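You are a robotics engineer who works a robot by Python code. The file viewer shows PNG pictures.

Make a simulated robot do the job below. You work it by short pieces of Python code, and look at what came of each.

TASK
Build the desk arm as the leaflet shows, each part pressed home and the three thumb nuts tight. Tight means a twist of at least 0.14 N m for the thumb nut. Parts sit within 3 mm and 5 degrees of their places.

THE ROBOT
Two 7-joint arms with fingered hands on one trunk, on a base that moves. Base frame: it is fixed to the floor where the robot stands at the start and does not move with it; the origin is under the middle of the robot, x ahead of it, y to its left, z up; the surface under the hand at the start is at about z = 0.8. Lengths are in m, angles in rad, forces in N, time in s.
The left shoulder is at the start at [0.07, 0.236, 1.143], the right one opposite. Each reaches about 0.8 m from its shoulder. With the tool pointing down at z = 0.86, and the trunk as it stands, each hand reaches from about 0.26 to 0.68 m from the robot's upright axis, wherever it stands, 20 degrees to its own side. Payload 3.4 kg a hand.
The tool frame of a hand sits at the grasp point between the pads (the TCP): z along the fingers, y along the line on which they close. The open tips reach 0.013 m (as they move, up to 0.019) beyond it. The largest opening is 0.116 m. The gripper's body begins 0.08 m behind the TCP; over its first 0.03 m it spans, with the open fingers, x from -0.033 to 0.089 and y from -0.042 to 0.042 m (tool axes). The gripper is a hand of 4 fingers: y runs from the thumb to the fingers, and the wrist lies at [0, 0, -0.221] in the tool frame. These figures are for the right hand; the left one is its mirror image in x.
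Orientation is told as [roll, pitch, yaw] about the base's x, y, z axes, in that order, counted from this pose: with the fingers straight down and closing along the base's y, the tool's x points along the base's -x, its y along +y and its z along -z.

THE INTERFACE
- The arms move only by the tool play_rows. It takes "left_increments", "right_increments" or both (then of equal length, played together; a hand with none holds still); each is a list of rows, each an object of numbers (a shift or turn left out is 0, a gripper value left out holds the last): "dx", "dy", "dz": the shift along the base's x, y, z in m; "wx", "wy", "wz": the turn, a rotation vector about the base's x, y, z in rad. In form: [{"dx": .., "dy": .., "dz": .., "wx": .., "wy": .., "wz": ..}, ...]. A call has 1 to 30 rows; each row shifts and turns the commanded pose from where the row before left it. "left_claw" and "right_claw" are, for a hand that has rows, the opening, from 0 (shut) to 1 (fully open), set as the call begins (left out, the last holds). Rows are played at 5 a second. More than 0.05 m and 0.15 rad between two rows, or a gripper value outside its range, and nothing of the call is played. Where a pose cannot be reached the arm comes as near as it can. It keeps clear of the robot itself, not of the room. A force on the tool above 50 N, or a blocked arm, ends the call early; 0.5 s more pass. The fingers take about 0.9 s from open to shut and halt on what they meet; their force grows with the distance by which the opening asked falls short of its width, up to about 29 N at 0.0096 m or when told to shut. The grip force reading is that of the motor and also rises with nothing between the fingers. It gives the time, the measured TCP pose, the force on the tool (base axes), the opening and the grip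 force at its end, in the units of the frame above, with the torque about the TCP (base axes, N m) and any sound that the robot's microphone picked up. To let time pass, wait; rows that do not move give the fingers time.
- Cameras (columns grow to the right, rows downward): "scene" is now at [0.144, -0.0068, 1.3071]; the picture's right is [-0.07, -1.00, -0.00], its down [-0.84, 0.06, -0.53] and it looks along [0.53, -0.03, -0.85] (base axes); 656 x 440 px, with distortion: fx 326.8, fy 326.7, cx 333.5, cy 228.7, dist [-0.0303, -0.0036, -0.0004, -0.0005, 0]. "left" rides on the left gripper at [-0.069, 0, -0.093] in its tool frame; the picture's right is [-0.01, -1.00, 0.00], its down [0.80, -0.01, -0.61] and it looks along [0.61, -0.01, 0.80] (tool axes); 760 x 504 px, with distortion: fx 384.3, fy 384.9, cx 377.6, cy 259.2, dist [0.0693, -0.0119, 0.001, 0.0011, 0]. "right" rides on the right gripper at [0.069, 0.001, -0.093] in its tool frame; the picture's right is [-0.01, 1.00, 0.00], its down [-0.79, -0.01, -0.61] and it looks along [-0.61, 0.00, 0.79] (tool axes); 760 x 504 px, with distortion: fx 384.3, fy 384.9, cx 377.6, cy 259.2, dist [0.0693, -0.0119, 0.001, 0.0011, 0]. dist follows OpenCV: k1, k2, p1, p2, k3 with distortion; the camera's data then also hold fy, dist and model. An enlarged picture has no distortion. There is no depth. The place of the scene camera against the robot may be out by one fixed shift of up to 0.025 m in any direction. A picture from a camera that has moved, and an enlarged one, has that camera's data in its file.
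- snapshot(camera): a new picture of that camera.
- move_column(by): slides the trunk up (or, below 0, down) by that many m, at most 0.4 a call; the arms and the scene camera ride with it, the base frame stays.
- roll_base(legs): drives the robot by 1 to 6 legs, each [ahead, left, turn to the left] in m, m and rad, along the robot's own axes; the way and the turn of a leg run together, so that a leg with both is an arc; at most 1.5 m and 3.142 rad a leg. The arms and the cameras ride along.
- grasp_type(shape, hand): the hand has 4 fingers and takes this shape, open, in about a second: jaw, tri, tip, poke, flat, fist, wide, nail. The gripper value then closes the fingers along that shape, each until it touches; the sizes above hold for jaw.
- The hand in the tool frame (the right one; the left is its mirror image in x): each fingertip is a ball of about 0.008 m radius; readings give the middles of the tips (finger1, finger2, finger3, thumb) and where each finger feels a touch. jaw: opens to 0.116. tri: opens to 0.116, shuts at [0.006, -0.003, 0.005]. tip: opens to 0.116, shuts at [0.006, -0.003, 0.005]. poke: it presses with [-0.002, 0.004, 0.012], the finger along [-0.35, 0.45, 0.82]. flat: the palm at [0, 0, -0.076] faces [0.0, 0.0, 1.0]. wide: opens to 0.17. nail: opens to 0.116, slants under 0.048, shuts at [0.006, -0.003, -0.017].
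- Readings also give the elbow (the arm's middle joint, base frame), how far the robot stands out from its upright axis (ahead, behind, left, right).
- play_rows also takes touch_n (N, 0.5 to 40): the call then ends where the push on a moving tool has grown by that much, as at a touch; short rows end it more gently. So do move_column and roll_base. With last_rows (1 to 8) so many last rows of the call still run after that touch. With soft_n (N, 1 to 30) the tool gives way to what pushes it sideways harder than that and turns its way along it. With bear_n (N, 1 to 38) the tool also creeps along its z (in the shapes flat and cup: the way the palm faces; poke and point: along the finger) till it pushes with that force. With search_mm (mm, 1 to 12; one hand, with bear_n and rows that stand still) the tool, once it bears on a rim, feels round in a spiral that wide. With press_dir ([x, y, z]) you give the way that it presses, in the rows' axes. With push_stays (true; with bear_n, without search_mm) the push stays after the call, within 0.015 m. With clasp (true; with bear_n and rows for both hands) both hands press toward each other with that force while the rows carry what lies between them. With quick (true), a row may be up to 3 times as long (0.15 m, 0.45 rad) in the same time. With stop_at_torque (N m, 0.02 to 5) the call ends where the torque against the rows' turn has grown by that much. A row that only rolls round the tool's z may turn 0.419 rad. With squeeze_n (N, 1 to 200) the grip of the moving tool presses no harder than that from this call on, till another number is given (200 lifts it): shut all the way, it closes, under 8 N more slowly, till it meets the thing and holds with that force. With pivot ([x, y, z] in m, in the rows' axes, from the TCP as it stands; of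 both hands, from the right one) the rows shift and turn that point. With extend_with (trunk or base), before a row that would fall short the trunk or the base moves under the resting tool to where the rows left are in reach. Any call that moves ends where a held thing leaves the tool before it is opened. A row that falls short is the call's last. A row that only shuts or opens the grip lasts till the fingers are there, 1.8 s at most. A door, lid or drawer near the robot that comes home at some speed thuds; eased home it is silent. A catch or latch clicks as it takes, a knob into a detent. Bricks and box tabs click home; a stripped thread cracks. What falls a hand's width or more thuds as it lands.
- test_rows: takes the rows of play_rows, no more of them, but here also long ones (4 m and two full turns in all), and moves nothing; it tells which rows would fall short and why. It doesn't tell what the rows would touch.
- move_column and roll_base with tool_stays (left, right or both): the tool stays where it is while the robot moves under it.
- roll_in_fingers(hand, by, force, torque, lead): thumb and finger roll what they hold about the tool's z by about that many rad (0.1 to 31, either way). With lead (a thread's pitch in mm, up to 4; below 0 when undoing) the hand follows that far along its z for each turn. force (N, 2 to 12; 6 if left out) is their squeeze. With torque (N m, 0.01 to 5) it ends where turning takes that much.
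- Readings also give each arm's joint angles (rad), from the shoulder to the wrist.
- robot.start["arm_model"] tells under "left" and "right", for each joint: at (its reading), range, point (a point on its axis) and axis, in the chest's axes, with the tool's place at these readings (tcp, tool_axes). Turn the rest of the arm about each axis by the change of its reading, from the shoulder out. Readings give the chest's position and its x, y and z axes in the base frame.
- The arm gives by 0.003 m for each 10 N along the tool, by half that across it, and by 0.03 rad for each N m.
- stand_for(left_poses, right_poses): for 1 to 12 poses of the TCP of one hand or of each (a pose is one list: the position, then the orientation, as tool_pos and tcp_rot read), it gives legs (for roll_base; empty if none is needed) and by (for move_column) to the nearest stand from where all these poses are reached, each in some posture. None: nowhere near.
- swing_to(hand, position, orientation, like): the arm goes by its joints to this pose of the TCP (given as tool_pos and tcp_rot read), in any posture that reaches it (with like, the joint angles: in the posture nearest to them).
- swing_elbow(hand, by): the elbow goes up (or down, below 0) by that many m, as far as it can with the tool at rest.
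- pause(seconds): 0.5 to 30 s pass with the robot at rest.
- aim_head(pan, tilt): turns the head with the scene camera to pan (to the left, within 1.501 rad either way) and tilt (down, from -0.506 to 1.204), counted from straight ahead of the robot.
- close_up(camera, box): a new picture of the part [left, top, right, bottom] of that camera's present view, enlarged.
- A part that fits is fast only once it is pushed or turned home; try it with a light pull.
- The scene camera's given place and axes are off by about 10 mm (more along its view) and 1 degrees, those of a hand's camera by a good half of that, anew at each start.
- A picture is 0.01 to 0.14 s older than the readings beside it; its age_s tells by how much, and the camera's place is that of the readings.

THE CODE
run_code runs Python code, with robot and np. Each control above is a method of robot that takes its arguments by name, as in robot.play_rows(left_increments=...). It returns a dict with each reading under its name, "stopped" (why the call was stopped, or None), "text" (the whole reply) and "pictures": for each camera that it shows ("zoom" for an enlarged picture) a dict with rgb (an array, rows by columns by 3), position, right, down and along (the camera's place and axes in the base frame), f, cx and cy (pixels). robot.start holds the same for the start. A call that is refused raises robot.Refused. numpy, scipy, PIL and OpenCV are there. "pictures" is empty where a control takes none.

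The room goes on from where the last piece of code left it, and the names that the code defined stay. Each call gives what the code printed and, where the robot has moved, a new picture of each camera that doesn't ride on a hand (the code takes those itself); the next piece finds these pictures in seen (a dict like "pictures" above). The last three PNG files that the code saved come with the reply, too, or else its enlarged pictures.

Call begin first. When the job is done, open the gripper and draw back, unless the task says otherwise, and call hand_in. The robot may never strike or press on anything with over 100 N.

Request:
begin()

```text
The code runs in /workdir/runs/start0.
time: 0.0
left_tool_pos: [0.4695, 0.0901, 1.1365]
left_tcp_rot: [0.0, 0.001, 0.0]
left_wrist_force: [-0.1, -0.8, 0.7]
left_moment: [-0.02, 0.0, -0.03]
left_gripper_width: 0.116
left_grip_force: 0.0
left_shape: jaw
left_fingertips: [[-0.0192, 0.0667, 0.0047], [0.0193, 0.0659, 0.0052], [0.019, -0.0667, 0.0047], [-0.019, -0.0654, 0.0054]]
left_joint angles: [1.881, 0.419, -1.306, 1.424, -1.326, 1.988, -0.473]
left_elbow: [0.3163, 0.3207, 1.2285]
right_tool_pos: [0.3839, -0.2785, 1.1129]
right_tcp_rot: [0.0, 0.0, -0.003]
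right_wrist_force: [0.7, -0.8, 0.8]
right_moment: [-0.02, -0.01, -0.02]
right_gripper_width: 0.1158
right_grip_force: 0.0
right_shape: jaw
right_fingertips: [[0.0192, 0.0665, 0.0055], [-0.0184, 0.0655, 0.0051], [-0.0189, -0.0661, 0.0045], [0.019, -0.0662, 0.0056]]
right_joint angles: [-0.112, 2.306, 0.454, 1.965, -0.794, 1.518, 2.164]
right_elbow: [0.1158, -0.429, 1.3323]
trunk travel left (down, up): [-0.65, 0.29]
robot x, y, heading: [-0.0044, -0.003, 0.006]
stands out: [0.565, 0.263, 0.393, 0.509]
chest position: [0.003, -0.0008, 1.144]
chest axes: [[1.0, 0.0, -0.0025], [0.0, 1.0, 0.0007], [0.0025, -0.0007, 1.0]]
head pan, tilt: [-0.065, 1.004]
at 0 s; pictures: scene
```

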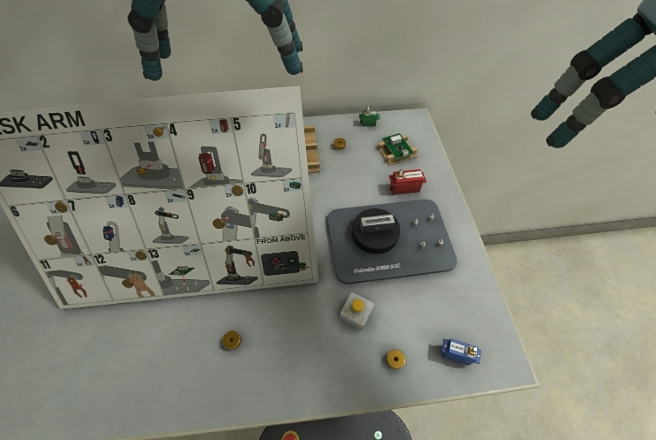

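```python
from PIL import Image
import os
print(robot.start.keys())
print(robot.start['arm_model'])
def save(p,name):
    Image.fromarray(np.asarray(p['rgb']).astype('uint8')).save(name)
r=robot.close_up(camera='scene',box=[0,110,160,220]);save(r['pictures']['zoom'],'a.png')
print({k:v for k,v in r['pictures']['zoom'].items() if k!='rgb'}, r['pictures']['zoom']['rgb'].shape)
r=robot.close_up(camera='scene',box=[150,100,320,215]);save(r['pictures']['zoom'],'b.png')
r=robot.close_up(camera='scene',box=[0,190,170,310]);save(r['pictures']['zoom'],'c.png')
```

```text
dict_keys(['stopped', 'text', 'time', 'left_tool_pos', 'left_tcp_rot', 'left_wrist_force', 'left_moment', 'left_gripper_width', 'left_grip_force', 'left_shape', 'left_fingertips', 'left_joint angles', 'left_elbow', 'right_tool_pos', 'right_tcp_rot', 'right_wrist_force', 'right_moment', 'right_gripper_width', 'right_grip_force', 'right_shape', 'right_fingertips', 'right_joint angles', 'right_elbow', 'trunk travel left (down, up)', 'robot x, y, heading', 'stands out', 'chest position', 'chest axes', 'head pan, tilt', 'pictures', 'arm_model'])
{'left': {'at': [1.88077, 0.41818, -1.30568, 1.42489, -1.32662, 1.98793, -0.47386], 'range': [[-1.15192, 2.96706], [-0.40143, 2.56563], [-2.56563, 2.56563], [0.03491, 2.51327], [-2.86234, 2.86234], [-2.00713, 2.00713], [-3.00197, 3.00197]], 'point': [[0.0672, 0.17, 0.0001], [0.0672, 0.2369, 0.0001], [0.1385, 0.2702, 0.0231], [0.3134, 0.3227, 0.0875], [0.3772, 0.2589, 0.1334], [0.463, 0.0911, 0.2175], [0.4632, 0.091, 0.1625]], 'axis': [[0.0, -1.0, 0.0007], [-0.3074, 0.0007, 0.9516], [-0.8696, -0.4062, -0.2806], [0.3979, -0.2401, -0.8854], [-0.4157, 0.8132, -0.4073], [0.8898, 0.4564, 0.0031], [-0.0038, 0.0007, 1.0]], 'slides': [False, False, False, False, False, False, False],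 'tcp': [0.4638, 0.0909, -0.0039], 'tool_axes': [[-1.0, -0.0001, -0.0038], [0.0, 1.0, -0.0007], [0.0038, -0.0007, -1.0]]}, 'right': {'at': [-0.1124, 2.30575, 0.45379, 1.96542, -0.79465, 1.51774, 2.16403], 'range': [[-1.15192, 2.96706], [-0.40143, 2.56563], [-2.56563, 2.56563], [0.03491, 2.51327], [-2.86234, 2.86234], [-2.00713, 2.00713], [-3.00197, 3.00197]], 'point': [[0.0672, -0.1684, 0.0004], [0.0672, -0.2353, 0.0004], [0.0732, -0.2961, 0.0551], [0.1139, -0.4297, 0.1893], [0.2067, -0.392, 0.2046], [0.3778, -0.2771, 0.1945], [0.3781, -0.2771, 0.1395]], 'axis': [[0.0, -1.0, 0.0007], [-0.994, 0.0001, 0.1098], [0.0736, -0.7414, 0.667], [-0.3626, 0.6031, 0.7105], [0.8294, 0.5566, -0.0492], [-0.5574, 0.8303, -0.0032], [0.005, -0.0005, -1.0]], 'slides': [False, False, False, False, False, False, False], 'tcp': [0.3789, -0.2772, -0.027], 'tool_axes': [[-1.0, 0.002, -0.005], [0.002, 1.0, -0.0005], [0.005, -0.0005, -1.0]]}}
{'position': array([ 0.144 , -0.0068,  1.3071]), 'right': array([-6.530e-02, -9.979e-01, -5.000e-04]), 'down': array([-0.8433,  0.0555, -0.5345]), 'along': array([ 0.5334, -0.0345, -0.8451]), 'f': 1236.0, 'cx': 1317.6, 'cy': 472.6, 'age_s': 0.042} (444, 656, 3)
at 0 s; pictures: a.png, b.png, c.png
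```

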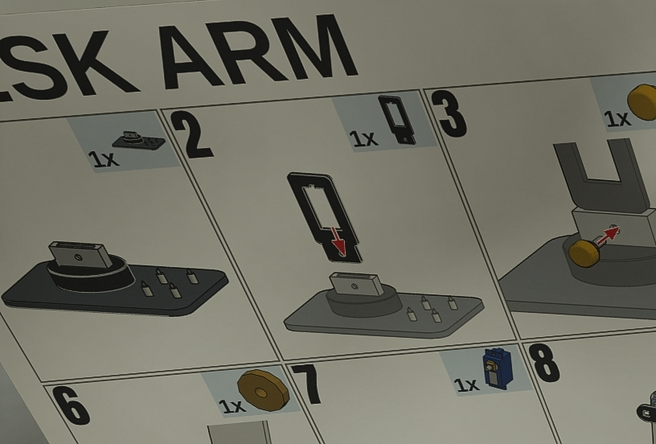

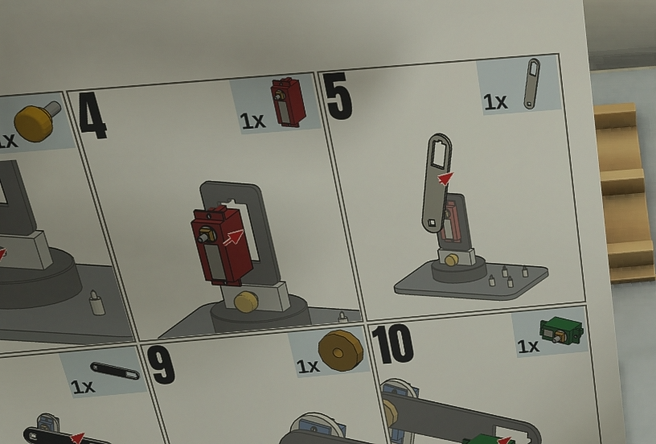

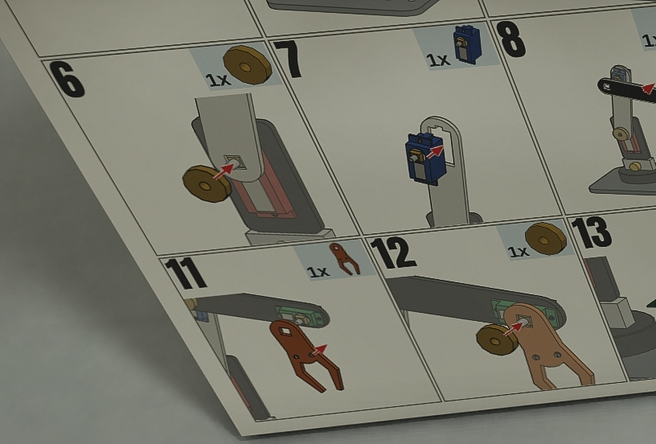

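```python
r=robot.close_up(camera='scene',box=[140,175,250,250]);save(r['pictures']['zoom'],'a.png')
r=robot.close_up(camera='scene',box=[210,175,320,250]);save(r['pictures']['zoom'],'b.png')
r=robot.close_up(camera='scene',box=[205,228,315,300]);save(r['pictures']['zoom'],'c.png')
```

```text
at 0 s; pictures: a.png, b.png, c.png
```

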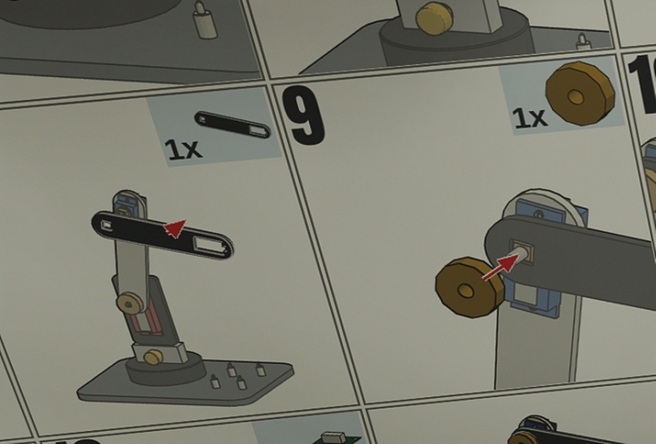

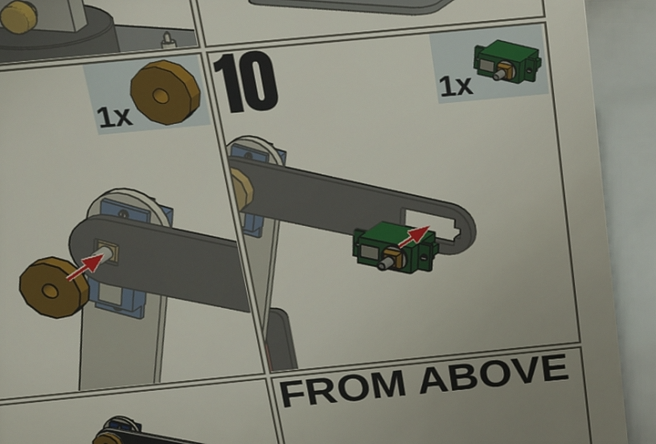

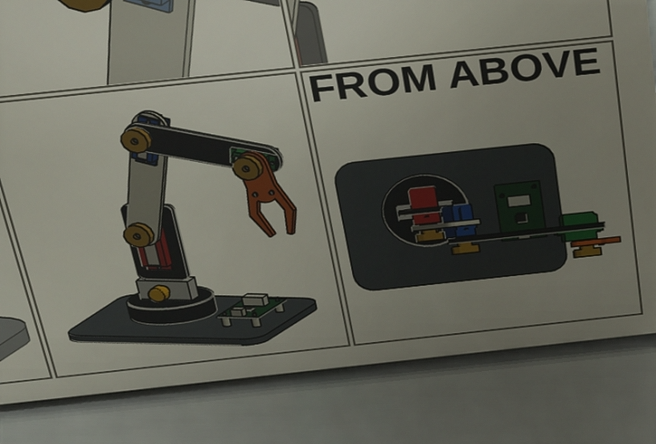

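```python
r=robot.close_up(camera='scene',box=[130,235,230,305]);save(r['pictures']['zoom'],'a.png')
r=robot.close_up(camera='scene',box=[315,190,465,290]);save(r['pictures']['zoom'],'b.png')
r=robot.close_up(camera='scene',box=[295,100,445,200]);save(r['pictures']['zoom'],'c.png')
```

```text
at 0 s; pictures: a.png, b.png, c.png
```

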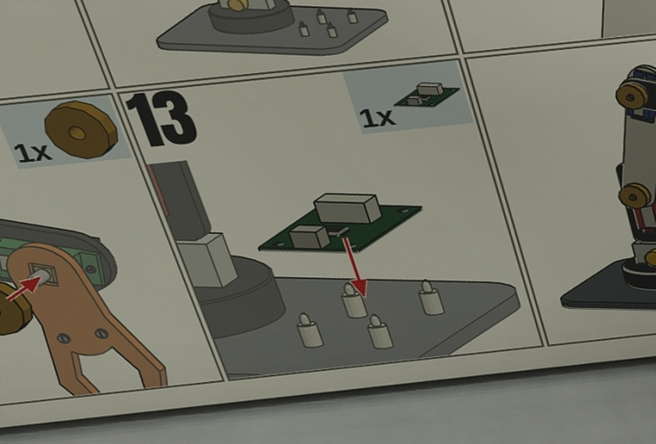

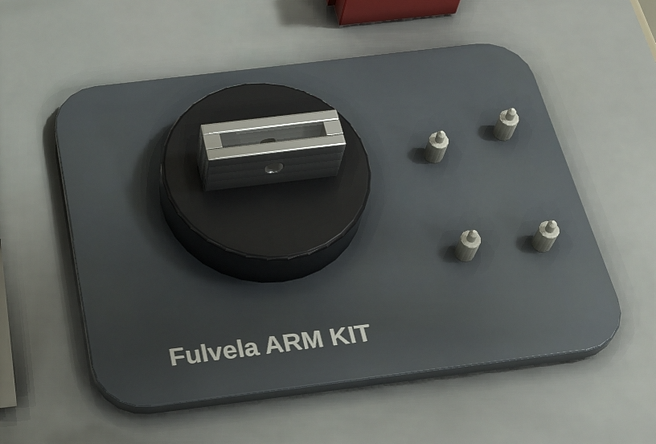

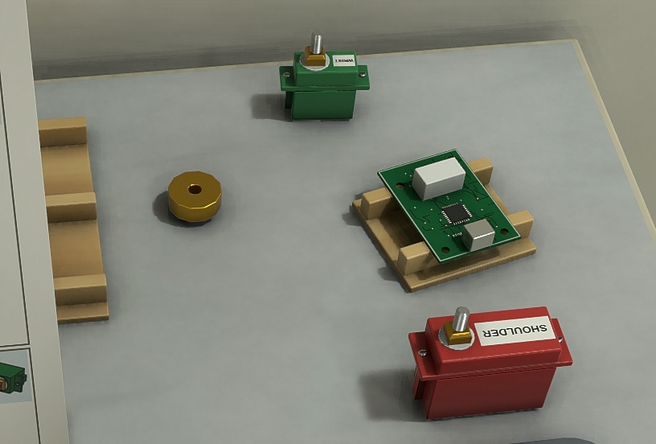

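```python
r=robot.snapshot(camera='left');save(r['pictures']['left'],'a.png')
print({k:v for k,v in r['pictures']['left'].items() if k!='rgb'})
r=robot.snapshot(camera='right');save(r['pictures']['right'],'b.png')
print({k:v for k,v in r['pictures']['right'].items() if k!='rgb'})
r=robot.aim_head(pan=0.45,tilt=0.9)
print(r['text'])
```

```text
{'position': array([0.5375, 0.089 , 1.2304]), 'right': array([ 9.2e-03, -1.0e+00, -3.0e-04]), 'down': array([-0.7947, -0.0075,  0.607 ]), 'along': array([-0.6069, -0.0054, -0.7947]), 'f': 384.3, 'cx': 377.6, 'cy': 259.2, 'fy': 384.9, 'dist': array([ 0.0693, -0.0119,  0.001 ,  0.0011,  0.    ]), 'model': 'radial', 'age_s': 0.052}
{'position': array([ 0.3156, -0.2791,  1.2083]), 'right': array([1.090e-02, 9.999e-01, 5.000e-04]), 'down': array([ 0.7953, -0.0089,  0.6062]), 'along': array([ 0.6061, -0.0063, -0.7954]), 'f': 384.3, 'cx': 377.6, 'cy': 259.2, 'fy': 384.9, 'dist': array([ 0.0693, -0.0119,  0.001 ,  0.0011,  0.    ]), 'model': 'radial', 'age_s': 0.044}
time: 1.3
left_tool_pos: [0.4698, 0.0902, 1.1366]
left_tcp_rot: [0.002, 0.001, 0.0]
left_wrist_force: [-0.3, -0.4, -0.6]
left_moment: [-0.01, 0.01, -0.02]
left_gripper_width: 0.116
left_grip_force: 0.0
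left_shape: jaw
left_fingertips: [[-0.0192, 0.0667, 0.0047], [0.0193, 0.0659, 0.0052], [0.019, -0.0667, 0.0047], [-0.019, -0.0654, 0.0054]]
left_joint angles: [1.881, 0.417, -1.306, 1.422, -1.326, 1.99, -0.475]
left_elbow: [0.3154, 0.3219, 1.2276]
right_tool_pos: [0.3841, -0.2783, 1.1126]
right_tcp_rot: [0.001, 0.001, -0.003]
right_wrist_force: [0.4, -0.9, -0.2]
right_moment: [-0.01, 0.02, -0.01]
right_gripper_width: 0.1158
right_grip_force: 0.0
right_shape: jaw
right_fingertips: [[0.0192, 0.0665, 0.0055], [-0.0184, 0.0655, 0.0051], [-0.0189, -0.0661, 0.0045], [0.019, -0.0662, 0.0056]]
right_joint angles: [-0.115, 2.307, 0.454, 1.965, -0.794, 1.517, 2.164]
right_elbow: [0.1177, -0.4311, 1.331]
trunk travel left (down, up): [-0.65, 0.29]
robot x, y, heading: [-0.0044, -0.003, 0.006]
stands out: [0.566, 0.263, 0.393, 0.509]
chest position: [0.0031, -0.0008, 1.144]
chest axes: [[1.0, 0.0, -0.0025], [0.0, 1.0, 0.0007], [0.0025, -0.0007, 1.0]]
head pan, tilt: [0.45, 0.901]
at 1 s; pictures: scene, a.png, b.png
```

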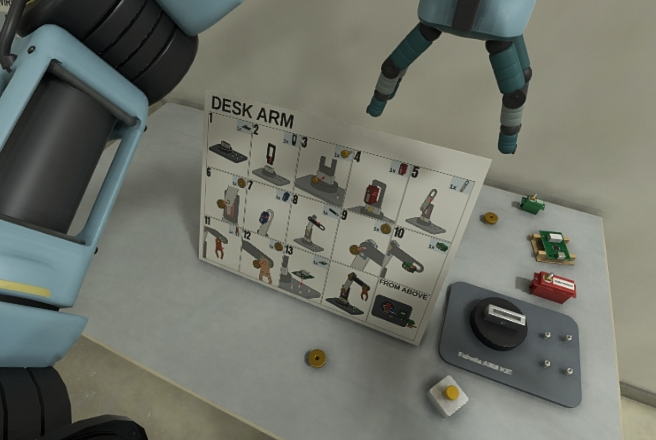

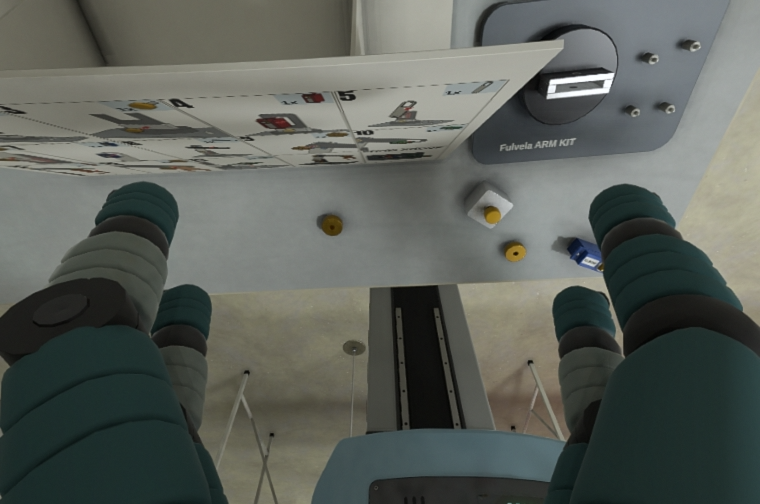

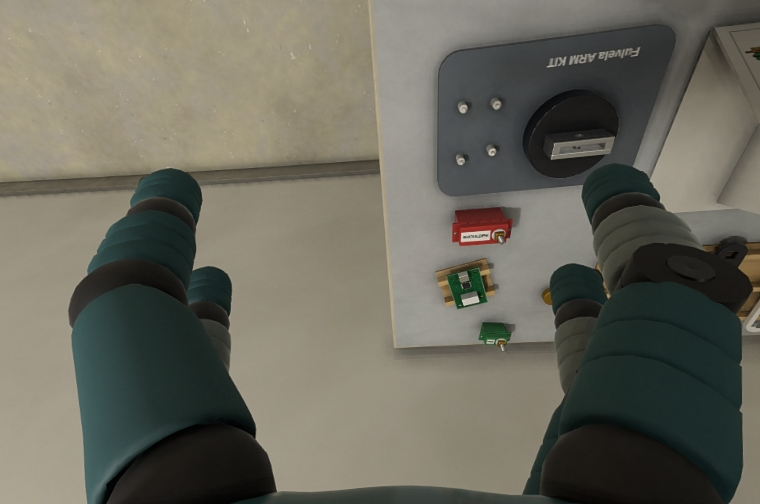

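```python
import cv2, json, pickle
from scipy.spatial.transform import Rotation as Rot
np.set_printoptions(precision=4,suppress=True,linewidth=150)
R0=np.diag([-1.,1,-1])
def rpy2R(a): return Rot.from_euler('xyz',a).as_matrix()@R0
def R2rpy(R): return Rot.from_matrix(R@R0.T).as_euler('xyz')
def K(p): return np.array([[p['f'],0,p['cx']],[0,p.get('fy',p['f']),p['cy']],[0,0,1.]])
def Rc(p):
    M=np.array([p['right'],p['down'],p['along']],float).T
    u,s,vt=np.linalg.svd(M); return u@vt
def ray(p,uv):
    d=np.array(p.get('dist',np.zeros(5)),float)
    n=cv2.undistortPoints(np.array([[uv]],float),K(p),d)[0,0]
    v=Rc(p)@np.array([n[0],n[1],1]); return np.array(p['position'],float),v/np.linalg.norm(v)
def proj(p,X):
    X=np.atleast_2d(np.array(X,float)); c=(X-np.array(p['position']))@Rc(p)
    d=np.array(p.get('dist',np.zeros(5)),float)
    uv,_=cv2.projectPoints(c,np.zeros(3),np.zeros(3),K(p),d); return uv[:,0].squeeze()
def onz(p,uv,z):
    o,v=ray(p,uv); return o+v*(z-o[2])/v[2]
def onplane(p,uv,P,n):
    o,v=ray(p,uv); n=np.array(n,float); return o+v*((np.array(P)-o)@n)/(v@n)
def tri(obs):
    A=np.zeros((3,3));b=np.zeros(3);rs=[]
    for p,uv in obs:
        o,v=ray(p,uv);M=np.eye(3)-np.outer(v,v);A+=M;b+=M@o;rs.append((o,M))
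    X=np.linalg.solve(A,b)
    return X,np.array([np.linalg.norm(M@(X-o)) for o,M in rs])
S0=robot.start['pictures']['scene']; S1=seen['scene']
L0=robot.snapshot(camera='left')['pictures']['left']; Rr0=robot.snapshot(camera='right')['pictures']['right']
print({k:v for k,v in S0.items() if k!='rgb'})
print({k:v for k,v in S1.items() if k!='rgb'})
print('leaflet top right',tri([(S0,(300,87)),(L0,(563,41)),(S1,(491,158))]))
print('leaflet bot right',tri([(S0,(317,283)),(L0,(441,160)),(S1,(418,346))]))
print('nut1',tri([(S0,(231,340)),(L0,(332,225)),(S1,(317,357))]))
print('nut2',tri([(S0,(396,358)),(L0,(515,253))]))
print('peg',tri([(S0,(432,214)),(L0,(696,46)),(Rr0,(460,162))]))
print('peg',tri([(S0,(441,240)),(L0,(671,108)),(Rr0,(462,109))]))
print('table corner',tri([(S0,(427,108)),(Rr0,(394,347))]))
print('green',tri([(S0,(368,108)),(Rr0,(503,350))]))
```

```text
{'position': array([ 0.144 , -0.0068,  1.3071]), 'right': array([-0.0653, -0.9979, -0.0005]), 'down': array([-0.8433,  0.0555, -0.5345]), 'along': array([ 0.5334, -0.0345, -0.8451]), 'f': 326.8, 'cx': 333.5, 'cy': 228.7, 'fy': 326.7, 'dist': array([-0.0303, -0.0036, -0.0004, -0.0005,  0.    ]), 'model': 'radial', 'age_s': 0.042}
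{'position': array([0.1437, 0.0428, 1.3172]), 'right': array([ 0.4351, -0.9004, -0.0017]), 'down': array([-0.7068, -0.3404, -0.6201]), 'along': array([ 0.5578,  0.271 , -0.7845]), 'f': 326.8, 'cx': 333.5, 'cy': 228.7, 'fy': 326.7, 'dist': array([-0.0303, -0.0036, -0.0004, -0.0005,  0.    ]), 'model': 'radial', 'age_s': 0.042}
leaflet top right (array([0.5128, 0.0111, 1.0567]), array([0.0015, 0.0057, 0.0054]))
leaflet bot right (array([0.3566, 0.0064, 0.8019]), array([0.0017, 0.0075, 0.0078]))
nut1 (array([0.2714, 0.1391, 0.8087]), array([0.0012, 0.0069, 0.0062]))
nut2 (array([ 0.2299, -0.1003,  0.8113]), array([0.0024, 0.0024]))
peg (array([ 0.4722, -0.1989,  0.828 ]), array([0.0083, 0.0035, 0.0074]))
peg (array([ 0.4195, -0.2033,  0.8267]), array([0.0085, 0.0027, 0.0082]))
table corner (array([ 0.7588, -0.2598,  0.8321]), array([0.0039, 0.0039]))
green (array([ 0.7232, -0.117 ,  0.8665]), array([0.0045, 0.0045]))
at 1 s; pictures: none, as the robot has not moved
```

```python
ST={}
def upd(r):
    for k,v in r.items():
        if k not in('pictures','text'): ST[k]=v
    return r
upd(robot.pause(seconds=0.5))
def P(h): return np.array(ST[h+'_tool_pos'],float)
def RR(h): return rpy2R(ST[h+'_tcp_rot'])
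def F(h): return np.array(ST[h+'_wrist_force'],float)
def row(d=(0,0,0),w=(0,0,0)):
    return dict(dx=float(d[0]),dy=float(d[1]),dz=float(d[2]),wx=float(w[0]),wy=float(w[1]),wz=float(w[2]))
def mkrows(p0,Ra,p1,Rb,step=0.03,astep=0.1):
    d=np.array(p1,float)-p0; w=Rot.from_matrix(Rb@Ra.T).as_rotvec()
    n=int(max(1,np.ceil(np.linalg.norm(d)/step),np.ceil(np.linalg.norm(w)/astep)))
    return [row(d/n,w/n) for _ in range(n)]
def st(h):
    print(h,'t',ST['time'],'pos',P(h),'rpy',np.array(ST[h+'_tcp_rot']),'F',F(h),'M',ST[h+'_moment'],'w',ST[h+'_gripper_width'],'gf',ST[h+'_grip_force'],'stopped',ST['stopped'])
def play(h,rows,claw=None,show=False,**kw):
    a={h+'_increments':rows}
    if claw is not None: a[h+'_claw']=float(claw)
    r=upd(robot.play_rows(**a,**kw))
    if show: print(r['text'])
    ex=extra(r)
    if ex and not show: print('  >',ex)
    return r
KNOWN=('time','left_','right_','trunk travel','robot x','stands out','chest ','head pan')
def extra(r):
    return ' | '.join(l for l in r['text'].split('\n') if l.strip() and (not l.startswith(KNOWN) or 'touch' in l or 'sound' in l))
def test(h,p1,Rb=None,step=0.04,astep=0.14):
    Rb=RR(h) if Rb is None else Rb
    rows=mkrows(P(h),RR(h),p1,Rb,step,astep)
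    if len(rows)>30: rows=mkrows(P(h),RR(h),p1,Rb,1,3)
    r=robot.test_rows(**{h+'_increments':rows}); return r
def goto(h,p1,Rb=None,step=0.03,astep=0.1,claw=None,q=False,**kw):
    Rb=RR(h) if Rb is None else Rb
    rows=mkrows(P(h),RR(h),p1,Rb,step,astep)
    for i in range(0,len(rows),30):
        r=play(h,rows[i:i+30],claw,**kw)
        if r['stopped']: break
    if not q or r['stopped']: st(h)
    return r
PICS=[]
def snap(h,name=None):
    r=robot.snapshot(camera=h);p=r['pictures'][h]
    if h!='scene': p['tp']=P(h);p['tR']=RR(h)
    p['cam']=h
    PICS.append(p)
    if name: save(p,name)
    return p
def zoom(h,box,name=None):
    r=robot.close_up(camera=h,box=[int(b) for b in box]);p=r['pictures']['zoom']
    if h!='scene': p['tp']=P(h);p['tR']=RR(h)
    p['cam']=h
    if name: save(p,name)
    return p
r=test('left',[0.62,0.12,1.17],rpy2R([0,-0.3,0]));print(r)
```

```text
{'stopped': None, 'text': 'every row is in reach\nleft fingertips at the last pose, as now bent (base frame): [[0.638, 0.186, 1.172], [0.602, 0.186, 1.161], [0.602, 0.054, 1.161], [0.638, 0.054, 1.172]]', 'every row is in reach': '', 'left fingertips at the last pose, as now bent (base frame)': [[0.638, 0.186, 1.172], [0.602, 0.186, 1.161], [0.602, 0.054, 1.161], [0.638, 0.054, 1.172]], 'pictures': {}}
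at 2 s; pictures: scene
```

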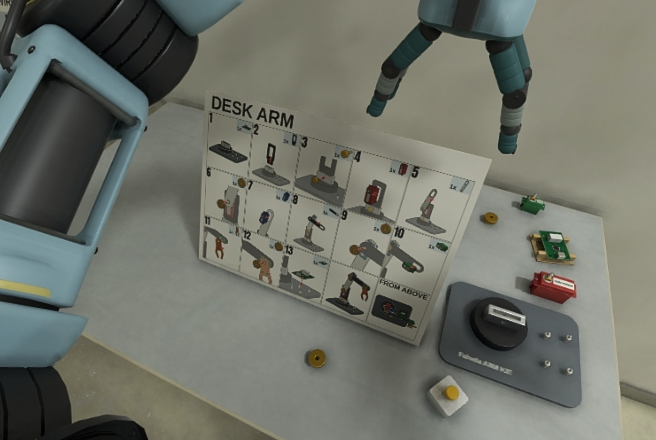

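```python
goto('left',[0.52,0.10,1.17],rpy2R([0,-0.2,0]))
goto('left',[0.65,0.12,1.16],rpy2R([0,-0.5,0]))
L1=snap('left','a.png')
upd(robot.aim_head(pan=-0.1,tilt=0.95))
```

```text
> left joints allow a turn about the tool's z of: [2.269, -3.665]
left t 3.7 pos [0.5191 0.0989 1.1699] rpy [-0.001 -0.196  0.   ] F [-0.6  0.8  0.5] M [0.02, -0.01, 0.0] w 0.116 gf 0.0 stopped None
  > left joints allow a turn about the tool's z of: [2.094, -3.84]
left t 5.3 pos [0.6496 0.1218 1.16  ] rpy [-0.002 -0.499  0.   ] F [ 0.3 -0.4  1. ] M [0.0, 0.02, 0.02] w 0.116 gf 0.0 stopped None
at 7 s; pictures: scene, a.png
```

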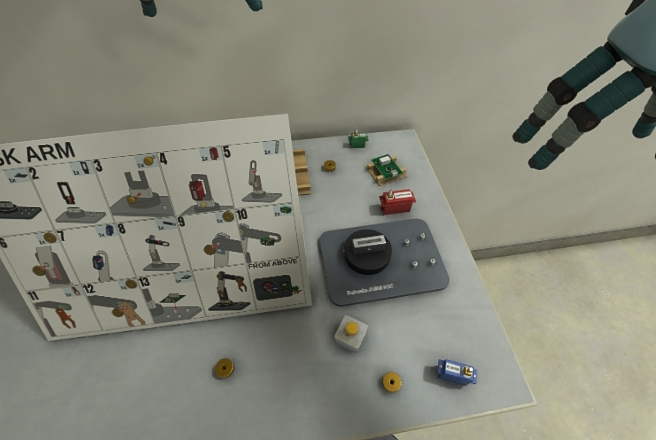

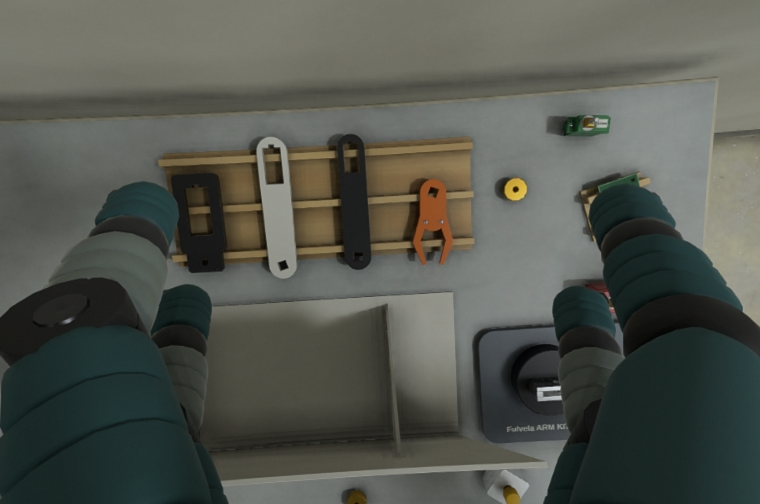

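```python
Z1=zoom('left',[150,125,380,290],'a.png');Z2=zoom('left',[320,110,550,290],'b.png');Z3=zoom('left',[490,90,690,230],'c.png')
```

```text
at 7 s; pictures: a.png, b.png, c.png
```

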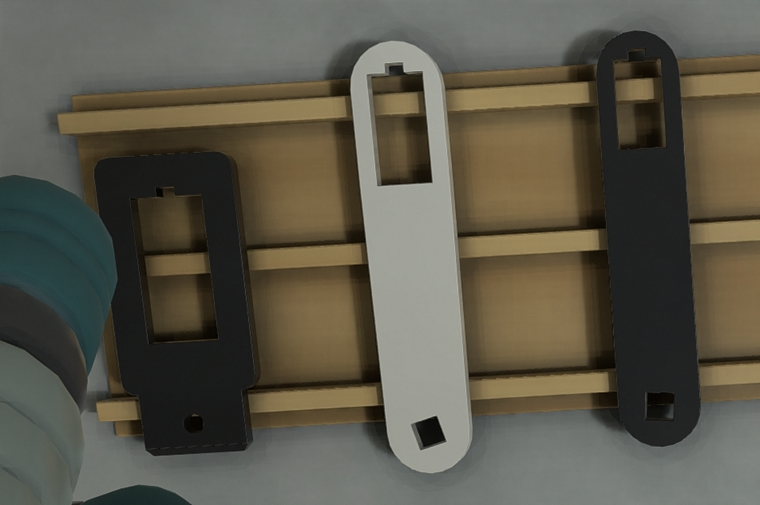

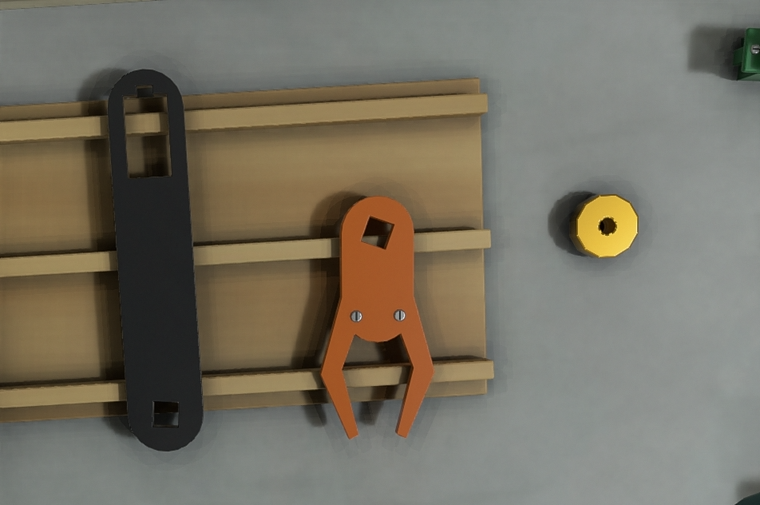

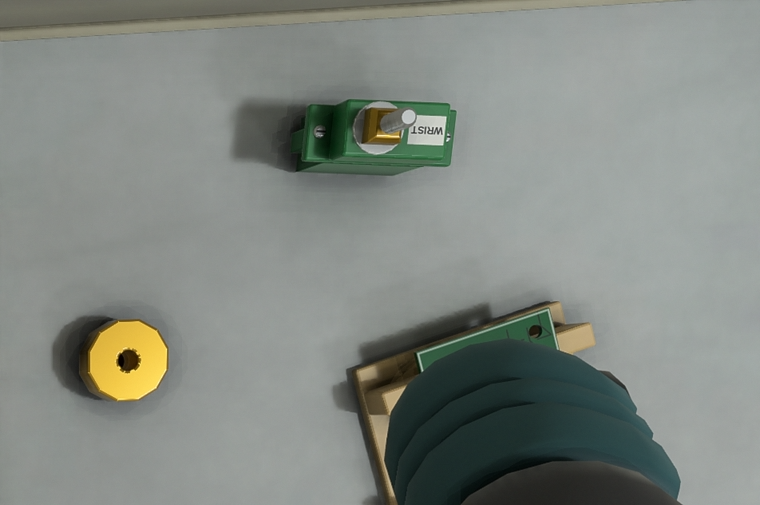

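```python
def play(h,rows,claw=None,show=False,**kw):
    a={h+'_increments':rows}
    if claw is not None: a[h+'_claw']=float(claw)
    r=upd(robot.play_rows(**a,**kw))
    if show: print(r['text'])
    ex=extra(r)
    if ex and not show: print('  >',ex)
    return r
def extra(r):
    return ' | '.join(l for l in r['text'].split('\n') if l.strip() and 'allow a turn' not in l and (not l.startswith(KNOWN) or 'touch' in l or 'sound' in l))
def zoomat(h,X,half=70,name=None,base=None):
    b=base if base is not None else snap(h)
    u,v=proj(b,X); W,H=b['rgb'].shape[1],b['rgb'].shape[0]
    hw=half; hh=half*H/W
    u=min(max(u,hw),W-hw); v=min(max(v,hh),H-hh)
    return zoom(h,[round(u-hw),round(v-hh),round(u+hw),round(v+hh)],name)
print({k:v for k,v in Z1.items() if k!='rgb'})
goto('left',[0.65,0.25,1.16],rpy2R([0,-0.5,0]))
L2=snap('left','a.png')
goto('left',[0.60,0.0,1.16],rpy2R([0,-0.55,0]))
L3=snap('left','b.png')
upd(robot.aim_head(pan=-0.9,tilt=0.8)); S2=snap('scene','c.png')
upd(robot.aim_head(pan=1.0,tilt=0.8))
```

```text
{'position': array([0.6662, 0.1214, 1.2756]), 'right': array([ 0.0064, -1.    ,  0.0054]), 'down': array([-0.9888, -0.0056,  0.1488]), 'along': array([-0.1488, -0.0063, -0.9888]), 'f': 1184.1, 'cx': 719.7, 'cy': 409.8, 'age_s': 0.035, 'tp': array([0.6496, 0.1209, 1.1606]), 'tR': array([[-0.8752,  0.002 ,  0.4838],
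       [ 0.0009,  1.    , -0.0025],
       [-0.4838, -0.0018, -0.8752]]), 'cam': 'left'}
left t 8.2 pos [0.6489 0.2507 1.1613] rpy [-0.004 -0.505 -0.001] F [-0.7 -0.9 -0.1] M [-0.02, 0.0, 0.0] w 0.116 gf 0.0 stopped None
left t 10.6 pos [ 0.5992 -0.0028  1.1592] rpy [ 0.008 -0.543  0.003] F [0.  0.7 0. ] M [0.05, 0.0, 0.02] w 0.116 gf 0.0 stopped None
at 14 s; pictures: scene, a.png, b.png, c.png
```

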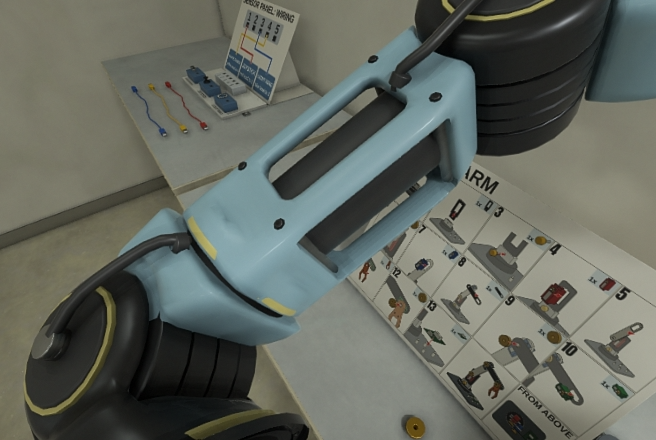

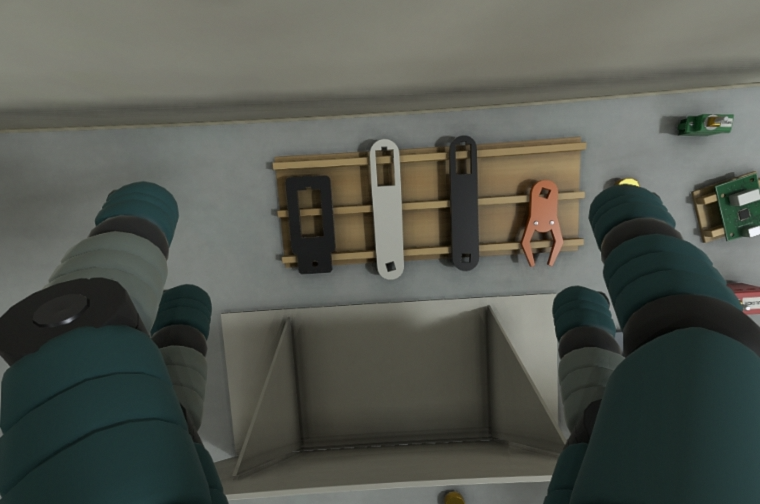

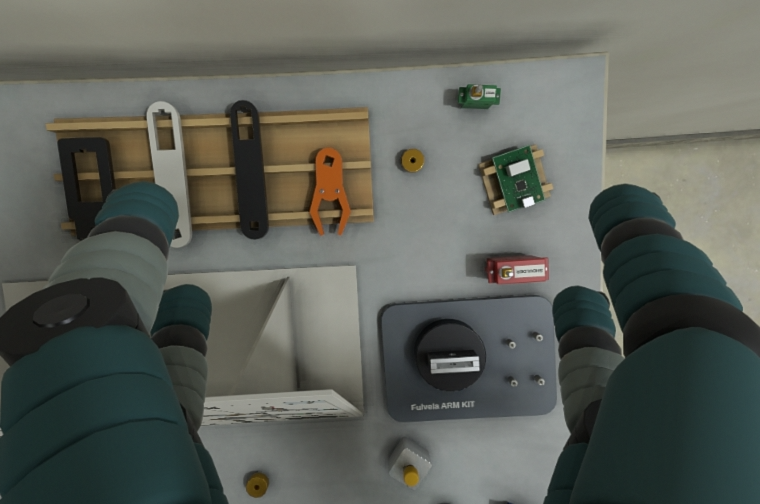

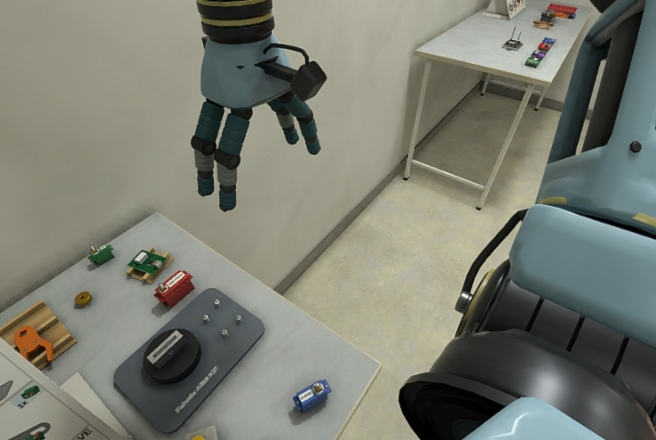

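```python
print('bracket hole',tri([(L1,(205,263)),(L2,(315,265))]))
print('upper sq',tri([(L1,(283,265)),(L2,(391,266))]))
print('fore sq',tri([(L1,(358,257)),(L2,(466,258)),(L3,(254,226))]))
print('claw sq',tri([(L1,(433,192)),(L2,(544,193)),(L3,(329,161))]))
print('nut3',tri([(L1,(516,189)),(L3,(413,160))]))
print('table far right',tri([(L1,(718,78)),(L3,(608,53))]))
print('stand far right',tri([(L1,(453,292)),(L3,(356,265))]))
print('leaflet top right',tri([(L1,(545,463)),(L0,(563,41))]))
for nm,uv in dict(bl=(386,418),br=(555,413),tl=(380,305),tr=(548,297),sock=(454,365),red=(508,272),pcb=(518,180),green=(478,93),pin=(411,476),nut1=(257,484)).items():
    print(nm,onz(L3,uv,0.82))
print('stand far left',onz(L2,(222,313),0.803))
print('leaflet top left',onz(S1,(205,90),1.057),'bottom left',onz(S1,(199,262),0.803))
print('table near right',onz(S0,(538,384),0.8),'near',onz(S0,(150,435),0.8))
print('table left',onz(S1,(165,102),0.8),onz(S1,(75,334),0.8))
print(ST)
```

```text
bracket hole (array([0.5894, 0.323 , 0.8199]), array([0.0008, 0.0008]))
upper sq (array([0.5882, 0.2316, 0.8211]), array([0.0002, 0.0002]))
fore sq (array([0.5985, 0.1422, 0.8217]), array([0.0002, 0.0001, 0.0001]))
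claw sq (array([0.675 , 0.055 , 0.8189]), array([0.0004, 0.0001, 0.0003]))
nut3 (array([ 0.6787, -0.0427,  0.8129]), array([0.0005, 0.0005]))
table far right (array([ 0.8006, -0.2622,  0.7962]), array([0.0005, 0.0005]))
stand far right (array([0.5521, 0.0236, 0.8021]), array([0.0001, 0.0001]))
leaflet top right (array([0.5135, 0.0214, 1.065 ]), array([0.0007, 0.0007]))
bl [ 0.3654 -0.0165  0.82  ]
br [ 0.3782 -0.2209  0.82  ]
tl [ 0.5062 -0.0068  0.82  ]
tr [ 0.5201 -0.2055  0.82  ]
sock [ 0.434 -0.098  0.82 ]
red [ 0.549  -0.1576  0.82  ]
pcb [ 0.6558 -0.1629  0.82  ]
green [ 0.7504 -0.1122  0.82  ]
pin [ 0.2924 -0.0487  0.82  ]
nut1 [0.2799 0.1419 0.82  ]
stand far left [0.5241 0.4427 0.803 ]
leaflet top left [0.4893 0.4318 1.057 ] bottom left [0.329  0.4121 0.803 ]
table near right [ 0.1813 -0.3033  0.8   ] near [0.1545 0.2382 0.8   ]
table left [0.7261 0.8804 0.8   ] [0.1286 0.5077 0.8   ]
{'stopped': None, 'time': 14.4, 'left_tool_pos': [0.5992, -0.003, 1.159], 'left_tcp_rot': [0.008, -0.543, 0.001], 'left_wrist_force': [0.5, -0.2, 0.0], 'left_mean force': [-0.02, 0.2, 0.21], 'left_moment': [0.0, 0.03, 0.03], 'left_gripper_width': 0.116, 'left_grip_force': 0.0, 'left_shape': 'jaw', 'left_fingertips': [[-0.0192, 0.0667, 0.0047], [0.0193, 0.0659, 0.0052], [0.019, -0.0667, 0.0047], [-0.019, -0.0654, 0.0054]], 'left_joint angles': [2.049, 0.106, -1.587, 1.108, -1.627, 1.527, -0.564], 'left_elbow': [0.3147, 0.2354, 1.267], 'right_tool_pos': [0.384, -0.2789, 1.1128], 'right_tcp_rot': [0.001, 0.001, -0.003], 'right_wrist_force': [-0.5, 0.3, 0.0], 'right_mean force': [0.07, 0.24, -0.03], 'right_moment': [0.01, 0.01, 0.01], 'right_gripper_width': 0.1158, 'right_grip_force': 0.1, 'right_shape': 'jaw', 'right_fingertips': [[0.0192, 0.0665, 0.0055], [-0.0184, 0.0655, 0.0051], [-0.0189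, -0.0661, 0.0045], [0.019, -0.0662, 0.0056]], 'right_joint angles': [-0.112, 2.307, 0.456, 1.96, -0.791, 1.522, 2.162], 'right_elbow': [0.1156, -0.4294, 1.3327], 'trunk travel left (down, up)': [-0.65, 0.29], 'robot x, y, heading': [-0.0044, -0.003, 0.006], 'stands out': [0.631, 0.263, 0.299, 0.509], 'chest position': [0.0031, -0.0015, 1.1403], 'chest axes': [[1.0, 0.0, -0.0026], [0.0, 1.0, 0.0011], [0.0026, -0.0011, 1.0]], 'head pan, tilt': [1.002, 0.799], "left joints allow a turn about the tool's z of": [2.443, -3.491]}
at 14 s; pictures: none, as the robot has not moved
```

```python
r=robot.snapshot(camera='left');print(r.keys(),r['text'])
MN={}
for h in('left','right'):
    Rs=[];ts=[]
    for i in range(5):
        upd(robot.pause(seconds=0.5));p=snap(h)
        Rs.append(p['tR'].T@Rc(p));ts.append(p['tR'].T@(p['position']-p['tp']))
    MN[h]=(Rot.from_matrix(np.array(Rs)).mean().as_matrix(),np.mean(ts,0))
    print(h,MN[h],np.std(ts,0))
def lookpose(h,T,dist,tilt,az,spin):
    # view direction: tilt from straight down toward azimuth az; spin about vertical
    a=np.array([np.sin(tilt)*np.cos(az),np.sin(tilt)*np.sin(az),-np.cos(tilt)])
    r0=np.array([0,-1.,0]) if h=='left' else np.array([0,1.,0])
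    r=Rot.from_euler('z',spin).apply(r0); r=r-a*(r@a); r/=np.linalg.norm(r)
    Cm=np.array([r,np.cross(a,r),a]).T
    Rt=Cm@MN[h][0].T; c=np.array(T)-a*dist
    return c-Rt@MN[h][1],Rt
T=[0.46,-0.14,0.81]
for args in [(0.38,0,0,0),(0.38,0.5,np.pi,0),(0.38,0.3,0,0),(0.38,0.3,np.pi,-0.9),(0.38,0.3,np.pi,-1.6),(0.38,0.35,np.pi/2,-0.5),(0.42,0.35,-np.pi/2,-0.5),(0.4,0.3,np.pi,0.7)]:
    p,R=lookpose('left',T,*args); print(args,p,R2rpy(R),test('left',p,R)['text'].split('\n')[0][:200])
```

```text
dict_keys(['stopped', 'text', 'taken', 'pictures']) taken
left (array([[-0.0105,  0.7951,  0.6063],
       [-0.9999, -0.0095, -0.0049],
       [ 0.0018, -0.6063,  0.7952]]), array([-0.0701, -0.0002, -0.0931])) [0. 0. 0.]
right (array([[-0.0079, -0.7954, -0.6061],
       [ 1.    , -0.0065, -0.0045],
       [-0.0004, -0.6061,  0.7954]]), array([ 0.0683, -0.0008, -0.0954])) [0. 0. 0.]
(0.38, 0, 0, 0) [ 0.4607 -0.1393  1.0735] [ 0.0062 -0.6514 -0.0132] every row is in reach
(0.38, 0.5, 3.141592653589793, 0) [ 0.5869 -0.1393  1.0409] [-0.0002 -0.1515 -0.0106] left hand would fall short: row 4, 5 (row 4: joint 2 at its end (1 is at the shoulder); short by 0.035 m and 0.07 rad; no clear posture reaches the last pose from here; it does with the base 0.071 m a
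(0.38, 0.3, 0, 0) [ 0.3828 -0.1393  1.0619] [ 0.0129 -0.9514 -0.0181] every row is in reach
(0.38, 0.3, 3.141592653589793, -0.9) [ 0.5388 -0.1401  1.0614] [-0.2514 -0.4461 -0.7553] every row is in reach
(0.38, 0.3, 3.141592653589793, -1.6) [ 0.5385 -0.1407  1.0615] [-0.368  -0.6305 -1.3891] left hand would fall short: row 12 (row 12: the arm is stretched; short by 0.004 m and 0.035 rad; the last pose is in reach with the trunk moved by 0.05 m; with extend_with the robot looks for a place
(0.38, 0.35, 1.5707963267948966, -0.5) [ 0.461  -0.2301  1.0576] [ 0.3379 -0.4438 -0.7148] left hand would fall short: row 7, 8 (row 7: the arm would meet the robot's body; short by 0.015 m and 0.035 rad; no clear posture reaches the last pose from here; it does with the base -0.071 m ahead
(0.42, 0.35, -1.5707963267948966, -0.5) [ 0.461  -0.0357  1.095 ] [-0.4245 -0.7892 -0.2527] every row is in reach
(0.4, 0.3, 3.141592653589793, 0.7) [ 0.5439 -0.139   1.0808] [ 0.2058 -0.4052  0.5627] left hand would fall short: row 3, 4, 5 (row 3: the arm would meet the robot's body; short by 0.018 m and 0.07 rad; no clear posture reaches the last pose from here; it does with the base 0.071 m ahea
at 20 s; pictures: scene
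```

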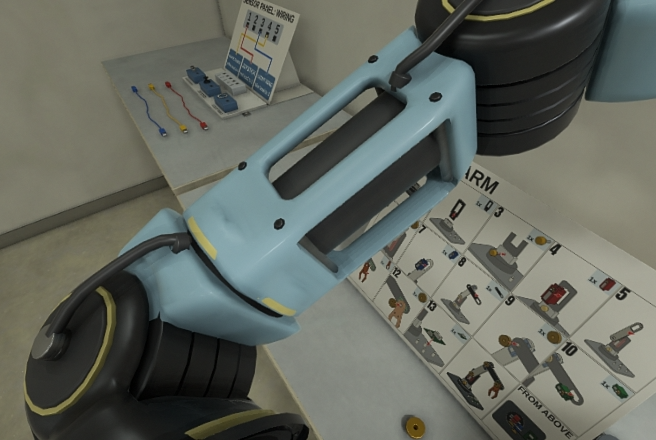

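```python
goto('left',[0.45,0.2,1.18],rpy2R([0,-0.3,0]))
goto('left',[0.38,0.33,1.16],rpy2R([0,0,0]))
upd(robot.aim_head(pan=-0.25,tilt=0.95))
T=[0.47,-0.15,0.81]
CP=[(0.33,0.65,0,0),(0.33,0.3,0,0),(0.36,0.0,0,0),(0.33,0.45,np.pi/2,0.7),(0.33,0.5,np.pi/2,1.5),(0.33,0.5,np.pi*0.75,2.2),(0.38,0.4,np.pi,3.0),(0.36,0.4,0.3,-0.7),(0.38,0.3,-0.5,-1.4)]
for args in CP:
    p,R=lookpose('right',T,*args); print(args,p,R2rpy(R),test('right',p,R)['text'].split('\n')[0][:200])
```

```text
left t 21.9 pos [0.4528 0.2023 1.1785] rpy [-0.005 -0.3   -0.002] F [0.2 0.3 0.2] M [0.0, 0.03, 0.02] w 0.116 gf 0.0 stopped None
left t 24.2 pos [0.3781 0.332  1.1617] rpy [-0.002  0.    -0.001] F [-0.4  0.3  0. ] M [0.02, 0.04, -0.01] w 0.116 gf 0.1 stopped None
(0.33, 0.65, 0, 0) [ 0.3385 -0.1487  0.9772] [-0.0004  0.0011  0.0079] every row is in reach
(0.33, 0.3, 0, 0) [ 0.4038 -0.1487  1.0122] [0.0025 0.3511 0.0084] every row is in reach
(0.36, 0.0, 0, 0) [ 0.4665 -0.1487  1.0527] [0.0056 0.6511 0.0099] right hand would fall short: row 4, 5 (row 4: joint 1, 2, 6 at its end (1 is at the shoulder); short by 0.013 m and 0.052 rad; another posture of the arm reaches the last pose; with extend_with the ro
(0.33, 0.45, 1.5707963267948966, 0.7) [ 0.4665 -0.2438  1.0009] [0.3426 0.3119 0.9215] every row is in reach
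(0.33, 0.5, 1.5707963267948966, 1.5) [ 0.4685 -0.255   0.995 ] [0.0309 0.1516 1.5288] every row is in reach
(0.33, 0.5, 2.356194490192345, 2.2) [ 0.5429 -0.2254  0.9951] [0.0673 0.1542 2.2537] every row is in reach
(0.38, 0.4, 3.141592653589793, 3.0) [ 0.5754 -0.1518  1.0507] [0.054  0.2534 3.0426] right hand would fall short: row 20, 21, 22 (row 20: joint 1, 2 at its end (1 is at the shoulder); short by 0.006 m and 0.052 rad; another posture of the arm reaches the last pose; with extend_with th
(0.36, 0.4, 0.3, -0.7) [ 0.3778 -0.1747  1.0332] [ 0.3555  0.3883 -0.4755] every row is in reach
(0.38, 0.3, -0.5, -1.4) [ 0.4025 -0.1091  1.0606] [ 0.2576  0.4412 -1.2356] right hand would fall short: row 9, 10 (row 9: joint 2, 7 at its end (1 is at the shoulder); short by 0.014 m and 0.105 rad; another posture of the arm reaches the last pose; with extend_with the robo
at 26 s; pictures: scene
```

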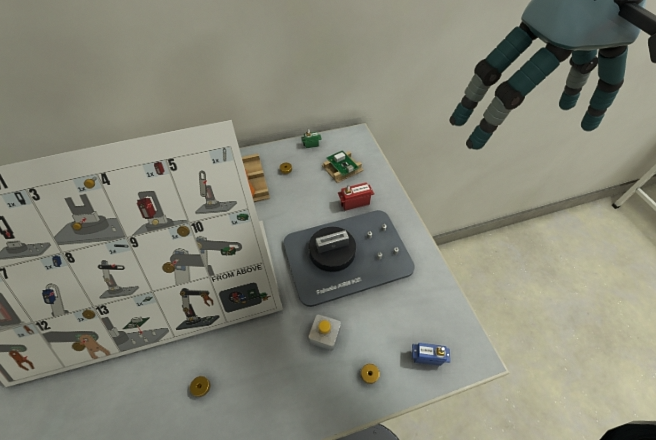

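```python
CAL={'right':[],'left':[]}
def calshot(h,targets,half=75):
    upd(robot.pause(seconds=0.7))
    b=snap(h); zs=[]
    for X in targets:
        u,v=proj(b,X)
        if 0<u<760 and 0<v<504: zs.append(zoomat(h,X,half,base=b))
        else: zs.append(None)
    CAL[h].append(dict(full=b,z=zs,q=list(ST[h+'_joint angles']),tp=P(h),tR=RR(h)))
    print('   mount',b['tR'].T@(b['position']-b['tp']),Rot.from_matrix(MN[h][0].T@b['tR'].T@Rc(b)).as_rotvec())
    return b
TG=[[0.385,-0.09,0.808],[0.44,-0.10,0.83],[0.44,-0.19,0.815],[0.55,-0.165,0.84],[0.655,-0.165,0.82]]
def reach(h,p,R):
    t=test(h,p,R)['text']; return t.startswith('every row')
for i,args in enumerate([(0.33,0.65,0,0),(0.33,0.3,0,0),(0.36,0.4,0.3,-0.7),(0.33,0.45,0.5,0.2),(0.33,0.45,np.pi/2,0.7),(0.33,0.5,np.pi/2,1.5),(0.33,0.5,np.pi*0.75,2.2),(0.35,0.5,np.pi*0.85,2.8),(0.28,0.7,np.pi/2,1.7)]):
    p,R=lookpose('right',T,*args)
    if not reach('right',p,R): print('skip',args); continue
    goto('right',p,R,astep=0.14); b=calshot('right',TG)
def sheet(ps,name,cols=3,scale=0.5):
    ims=[cv2.resize(np.asarray(p['rgb']).astype('uint8'),None,fx=scale,fy=scale,interpolation=cv2.INTER_AREA) for p in ps if p is not None]
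    H=max(i.shape[0] for i in ims);W=max(i.shape[1] for i in ims)
    rows=(len(ims)+cols-1)//cols; o=np.zeros((rows*H,cols*W,3),'uint8')
    for k,im in enumerate(ims): o[(k//cols)*H:(k//cols)*H+im.shape[0],(k%cols)*W:(k%cols)*W+im.shape[1]]=im
    Image.fromarray(o).save(name)
sheet([c['full'] for c in CAL['right']],'a.png')
sheet([c['z'][0] for c in CAL['right']],'b.png')
sheet([c['z'][3] for c in CAL['right']],'c.png')
```

```text
right t 28.4 pos [ 0.3388 -0.1477  0.977 ] rpy [-0.002  0.001  0.006] F [-0.2 -0.1  0. ] M [-0.03, -0.01, 0.0] w 0.1158 gf 0.0 stopped None
   mount [ 0.0691 -0.0018 -0.0929] [-0.0023  0.0017  0.0019]
right t 31.1 pos [ 0.4029 -0.1477  1.0123] rpy [0.004 0.352 0.008] F [ 0.   0.7 -0.6] M [0.0, 0.0, 0.01] w 0.1158 gf 0.0 stopped None
   mount [ 0.0696 -0.0013 -0.0927] [-0.0024  0.0008 -0.0016]
right t 33.4 pos [ 0.3779 -0.1766  1.0325] rpy [ 0.355  0.384 -0.478] F [0.7 0.  0.5] M [0.01, 0.02, 0.02] w 0.1158 gf 0.1 stopped None
   mount [ 0.0693  0.001  -0.0939] [-0.0002 -0.0014  0.0005]
right t 36.1 pos [ 0.3854 -0.1931  1.0009] rpy [0.126 0.216 0.292] F [-0.1  0.  -0.2] M [-0.01, -0.02, -0.03] w 0.1158 gf 0.1 stopped None
   mount [ 0.0696 -0.0007 -0.0938] [-0.0003 -0.0031  0.0019]
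right t 38.4 pos [ 0.4659 -0.2424  1.0022] rpy [0.347 0.312 0.921] F [0.2 1.3 0.2] M [-0.02, 0.0, 0.0] w 0.1158 gf 0.1 stopped None
   mount [ 0.0691  0.0007 -0.0927] [-0.0026 -0.0009  0.0004]
right t 40.9 pos [ 0.4685 -0.2557  0.9948] rpy [0.031 0.152 1.531] F [-0.7  0.7 -0.2] M [-0.03, -0.01, -0.01] w 0.1158 gf 0.0 stopped None
   mount [ 0.0703  0.0014 -0.0921] [-0.0004 -0.0016 -0.0006]
right t 43.4 pos [ 0.5427 -0.224   0.9928] rpy [0.063 0.151 2.253] F [ 0.3 -0.3 -0.6] M [0.0, 0.02, -0.02] w 0.1158 gf 0.1 stopped None
   mount [ 0.068   0.001  -0.0927] [-0.0003 -0.0001  0.0016]
right t 45.5 pos [ 0.5721 -0.2006  1.0131] rpy [-0.048  0.155  2.768] F [ 0.3 -0.2 -0.6] M [-0.02, 0.0, 0.0] w 0.1158 gf 0.1 stopped None
   mount [ 0.0701  0.002  -0.0931] [-0.0013 -0.      0.0019]
right t 48.4 pos [ 0.4674 -0.2598  0.9302] rpy [-0.069 -0.049  1.661] F [ 0.8 -0.1  1.1] M [-0.01, 0.0, -0.01] w 0.1158 gf 0.0 stopped None
   mount [ 0.0705  0.0016 -0.093 ] [-0.0035  0.0004  0.0016]
at 49 s; pictures: scene, a.png, b.png, c.png
```

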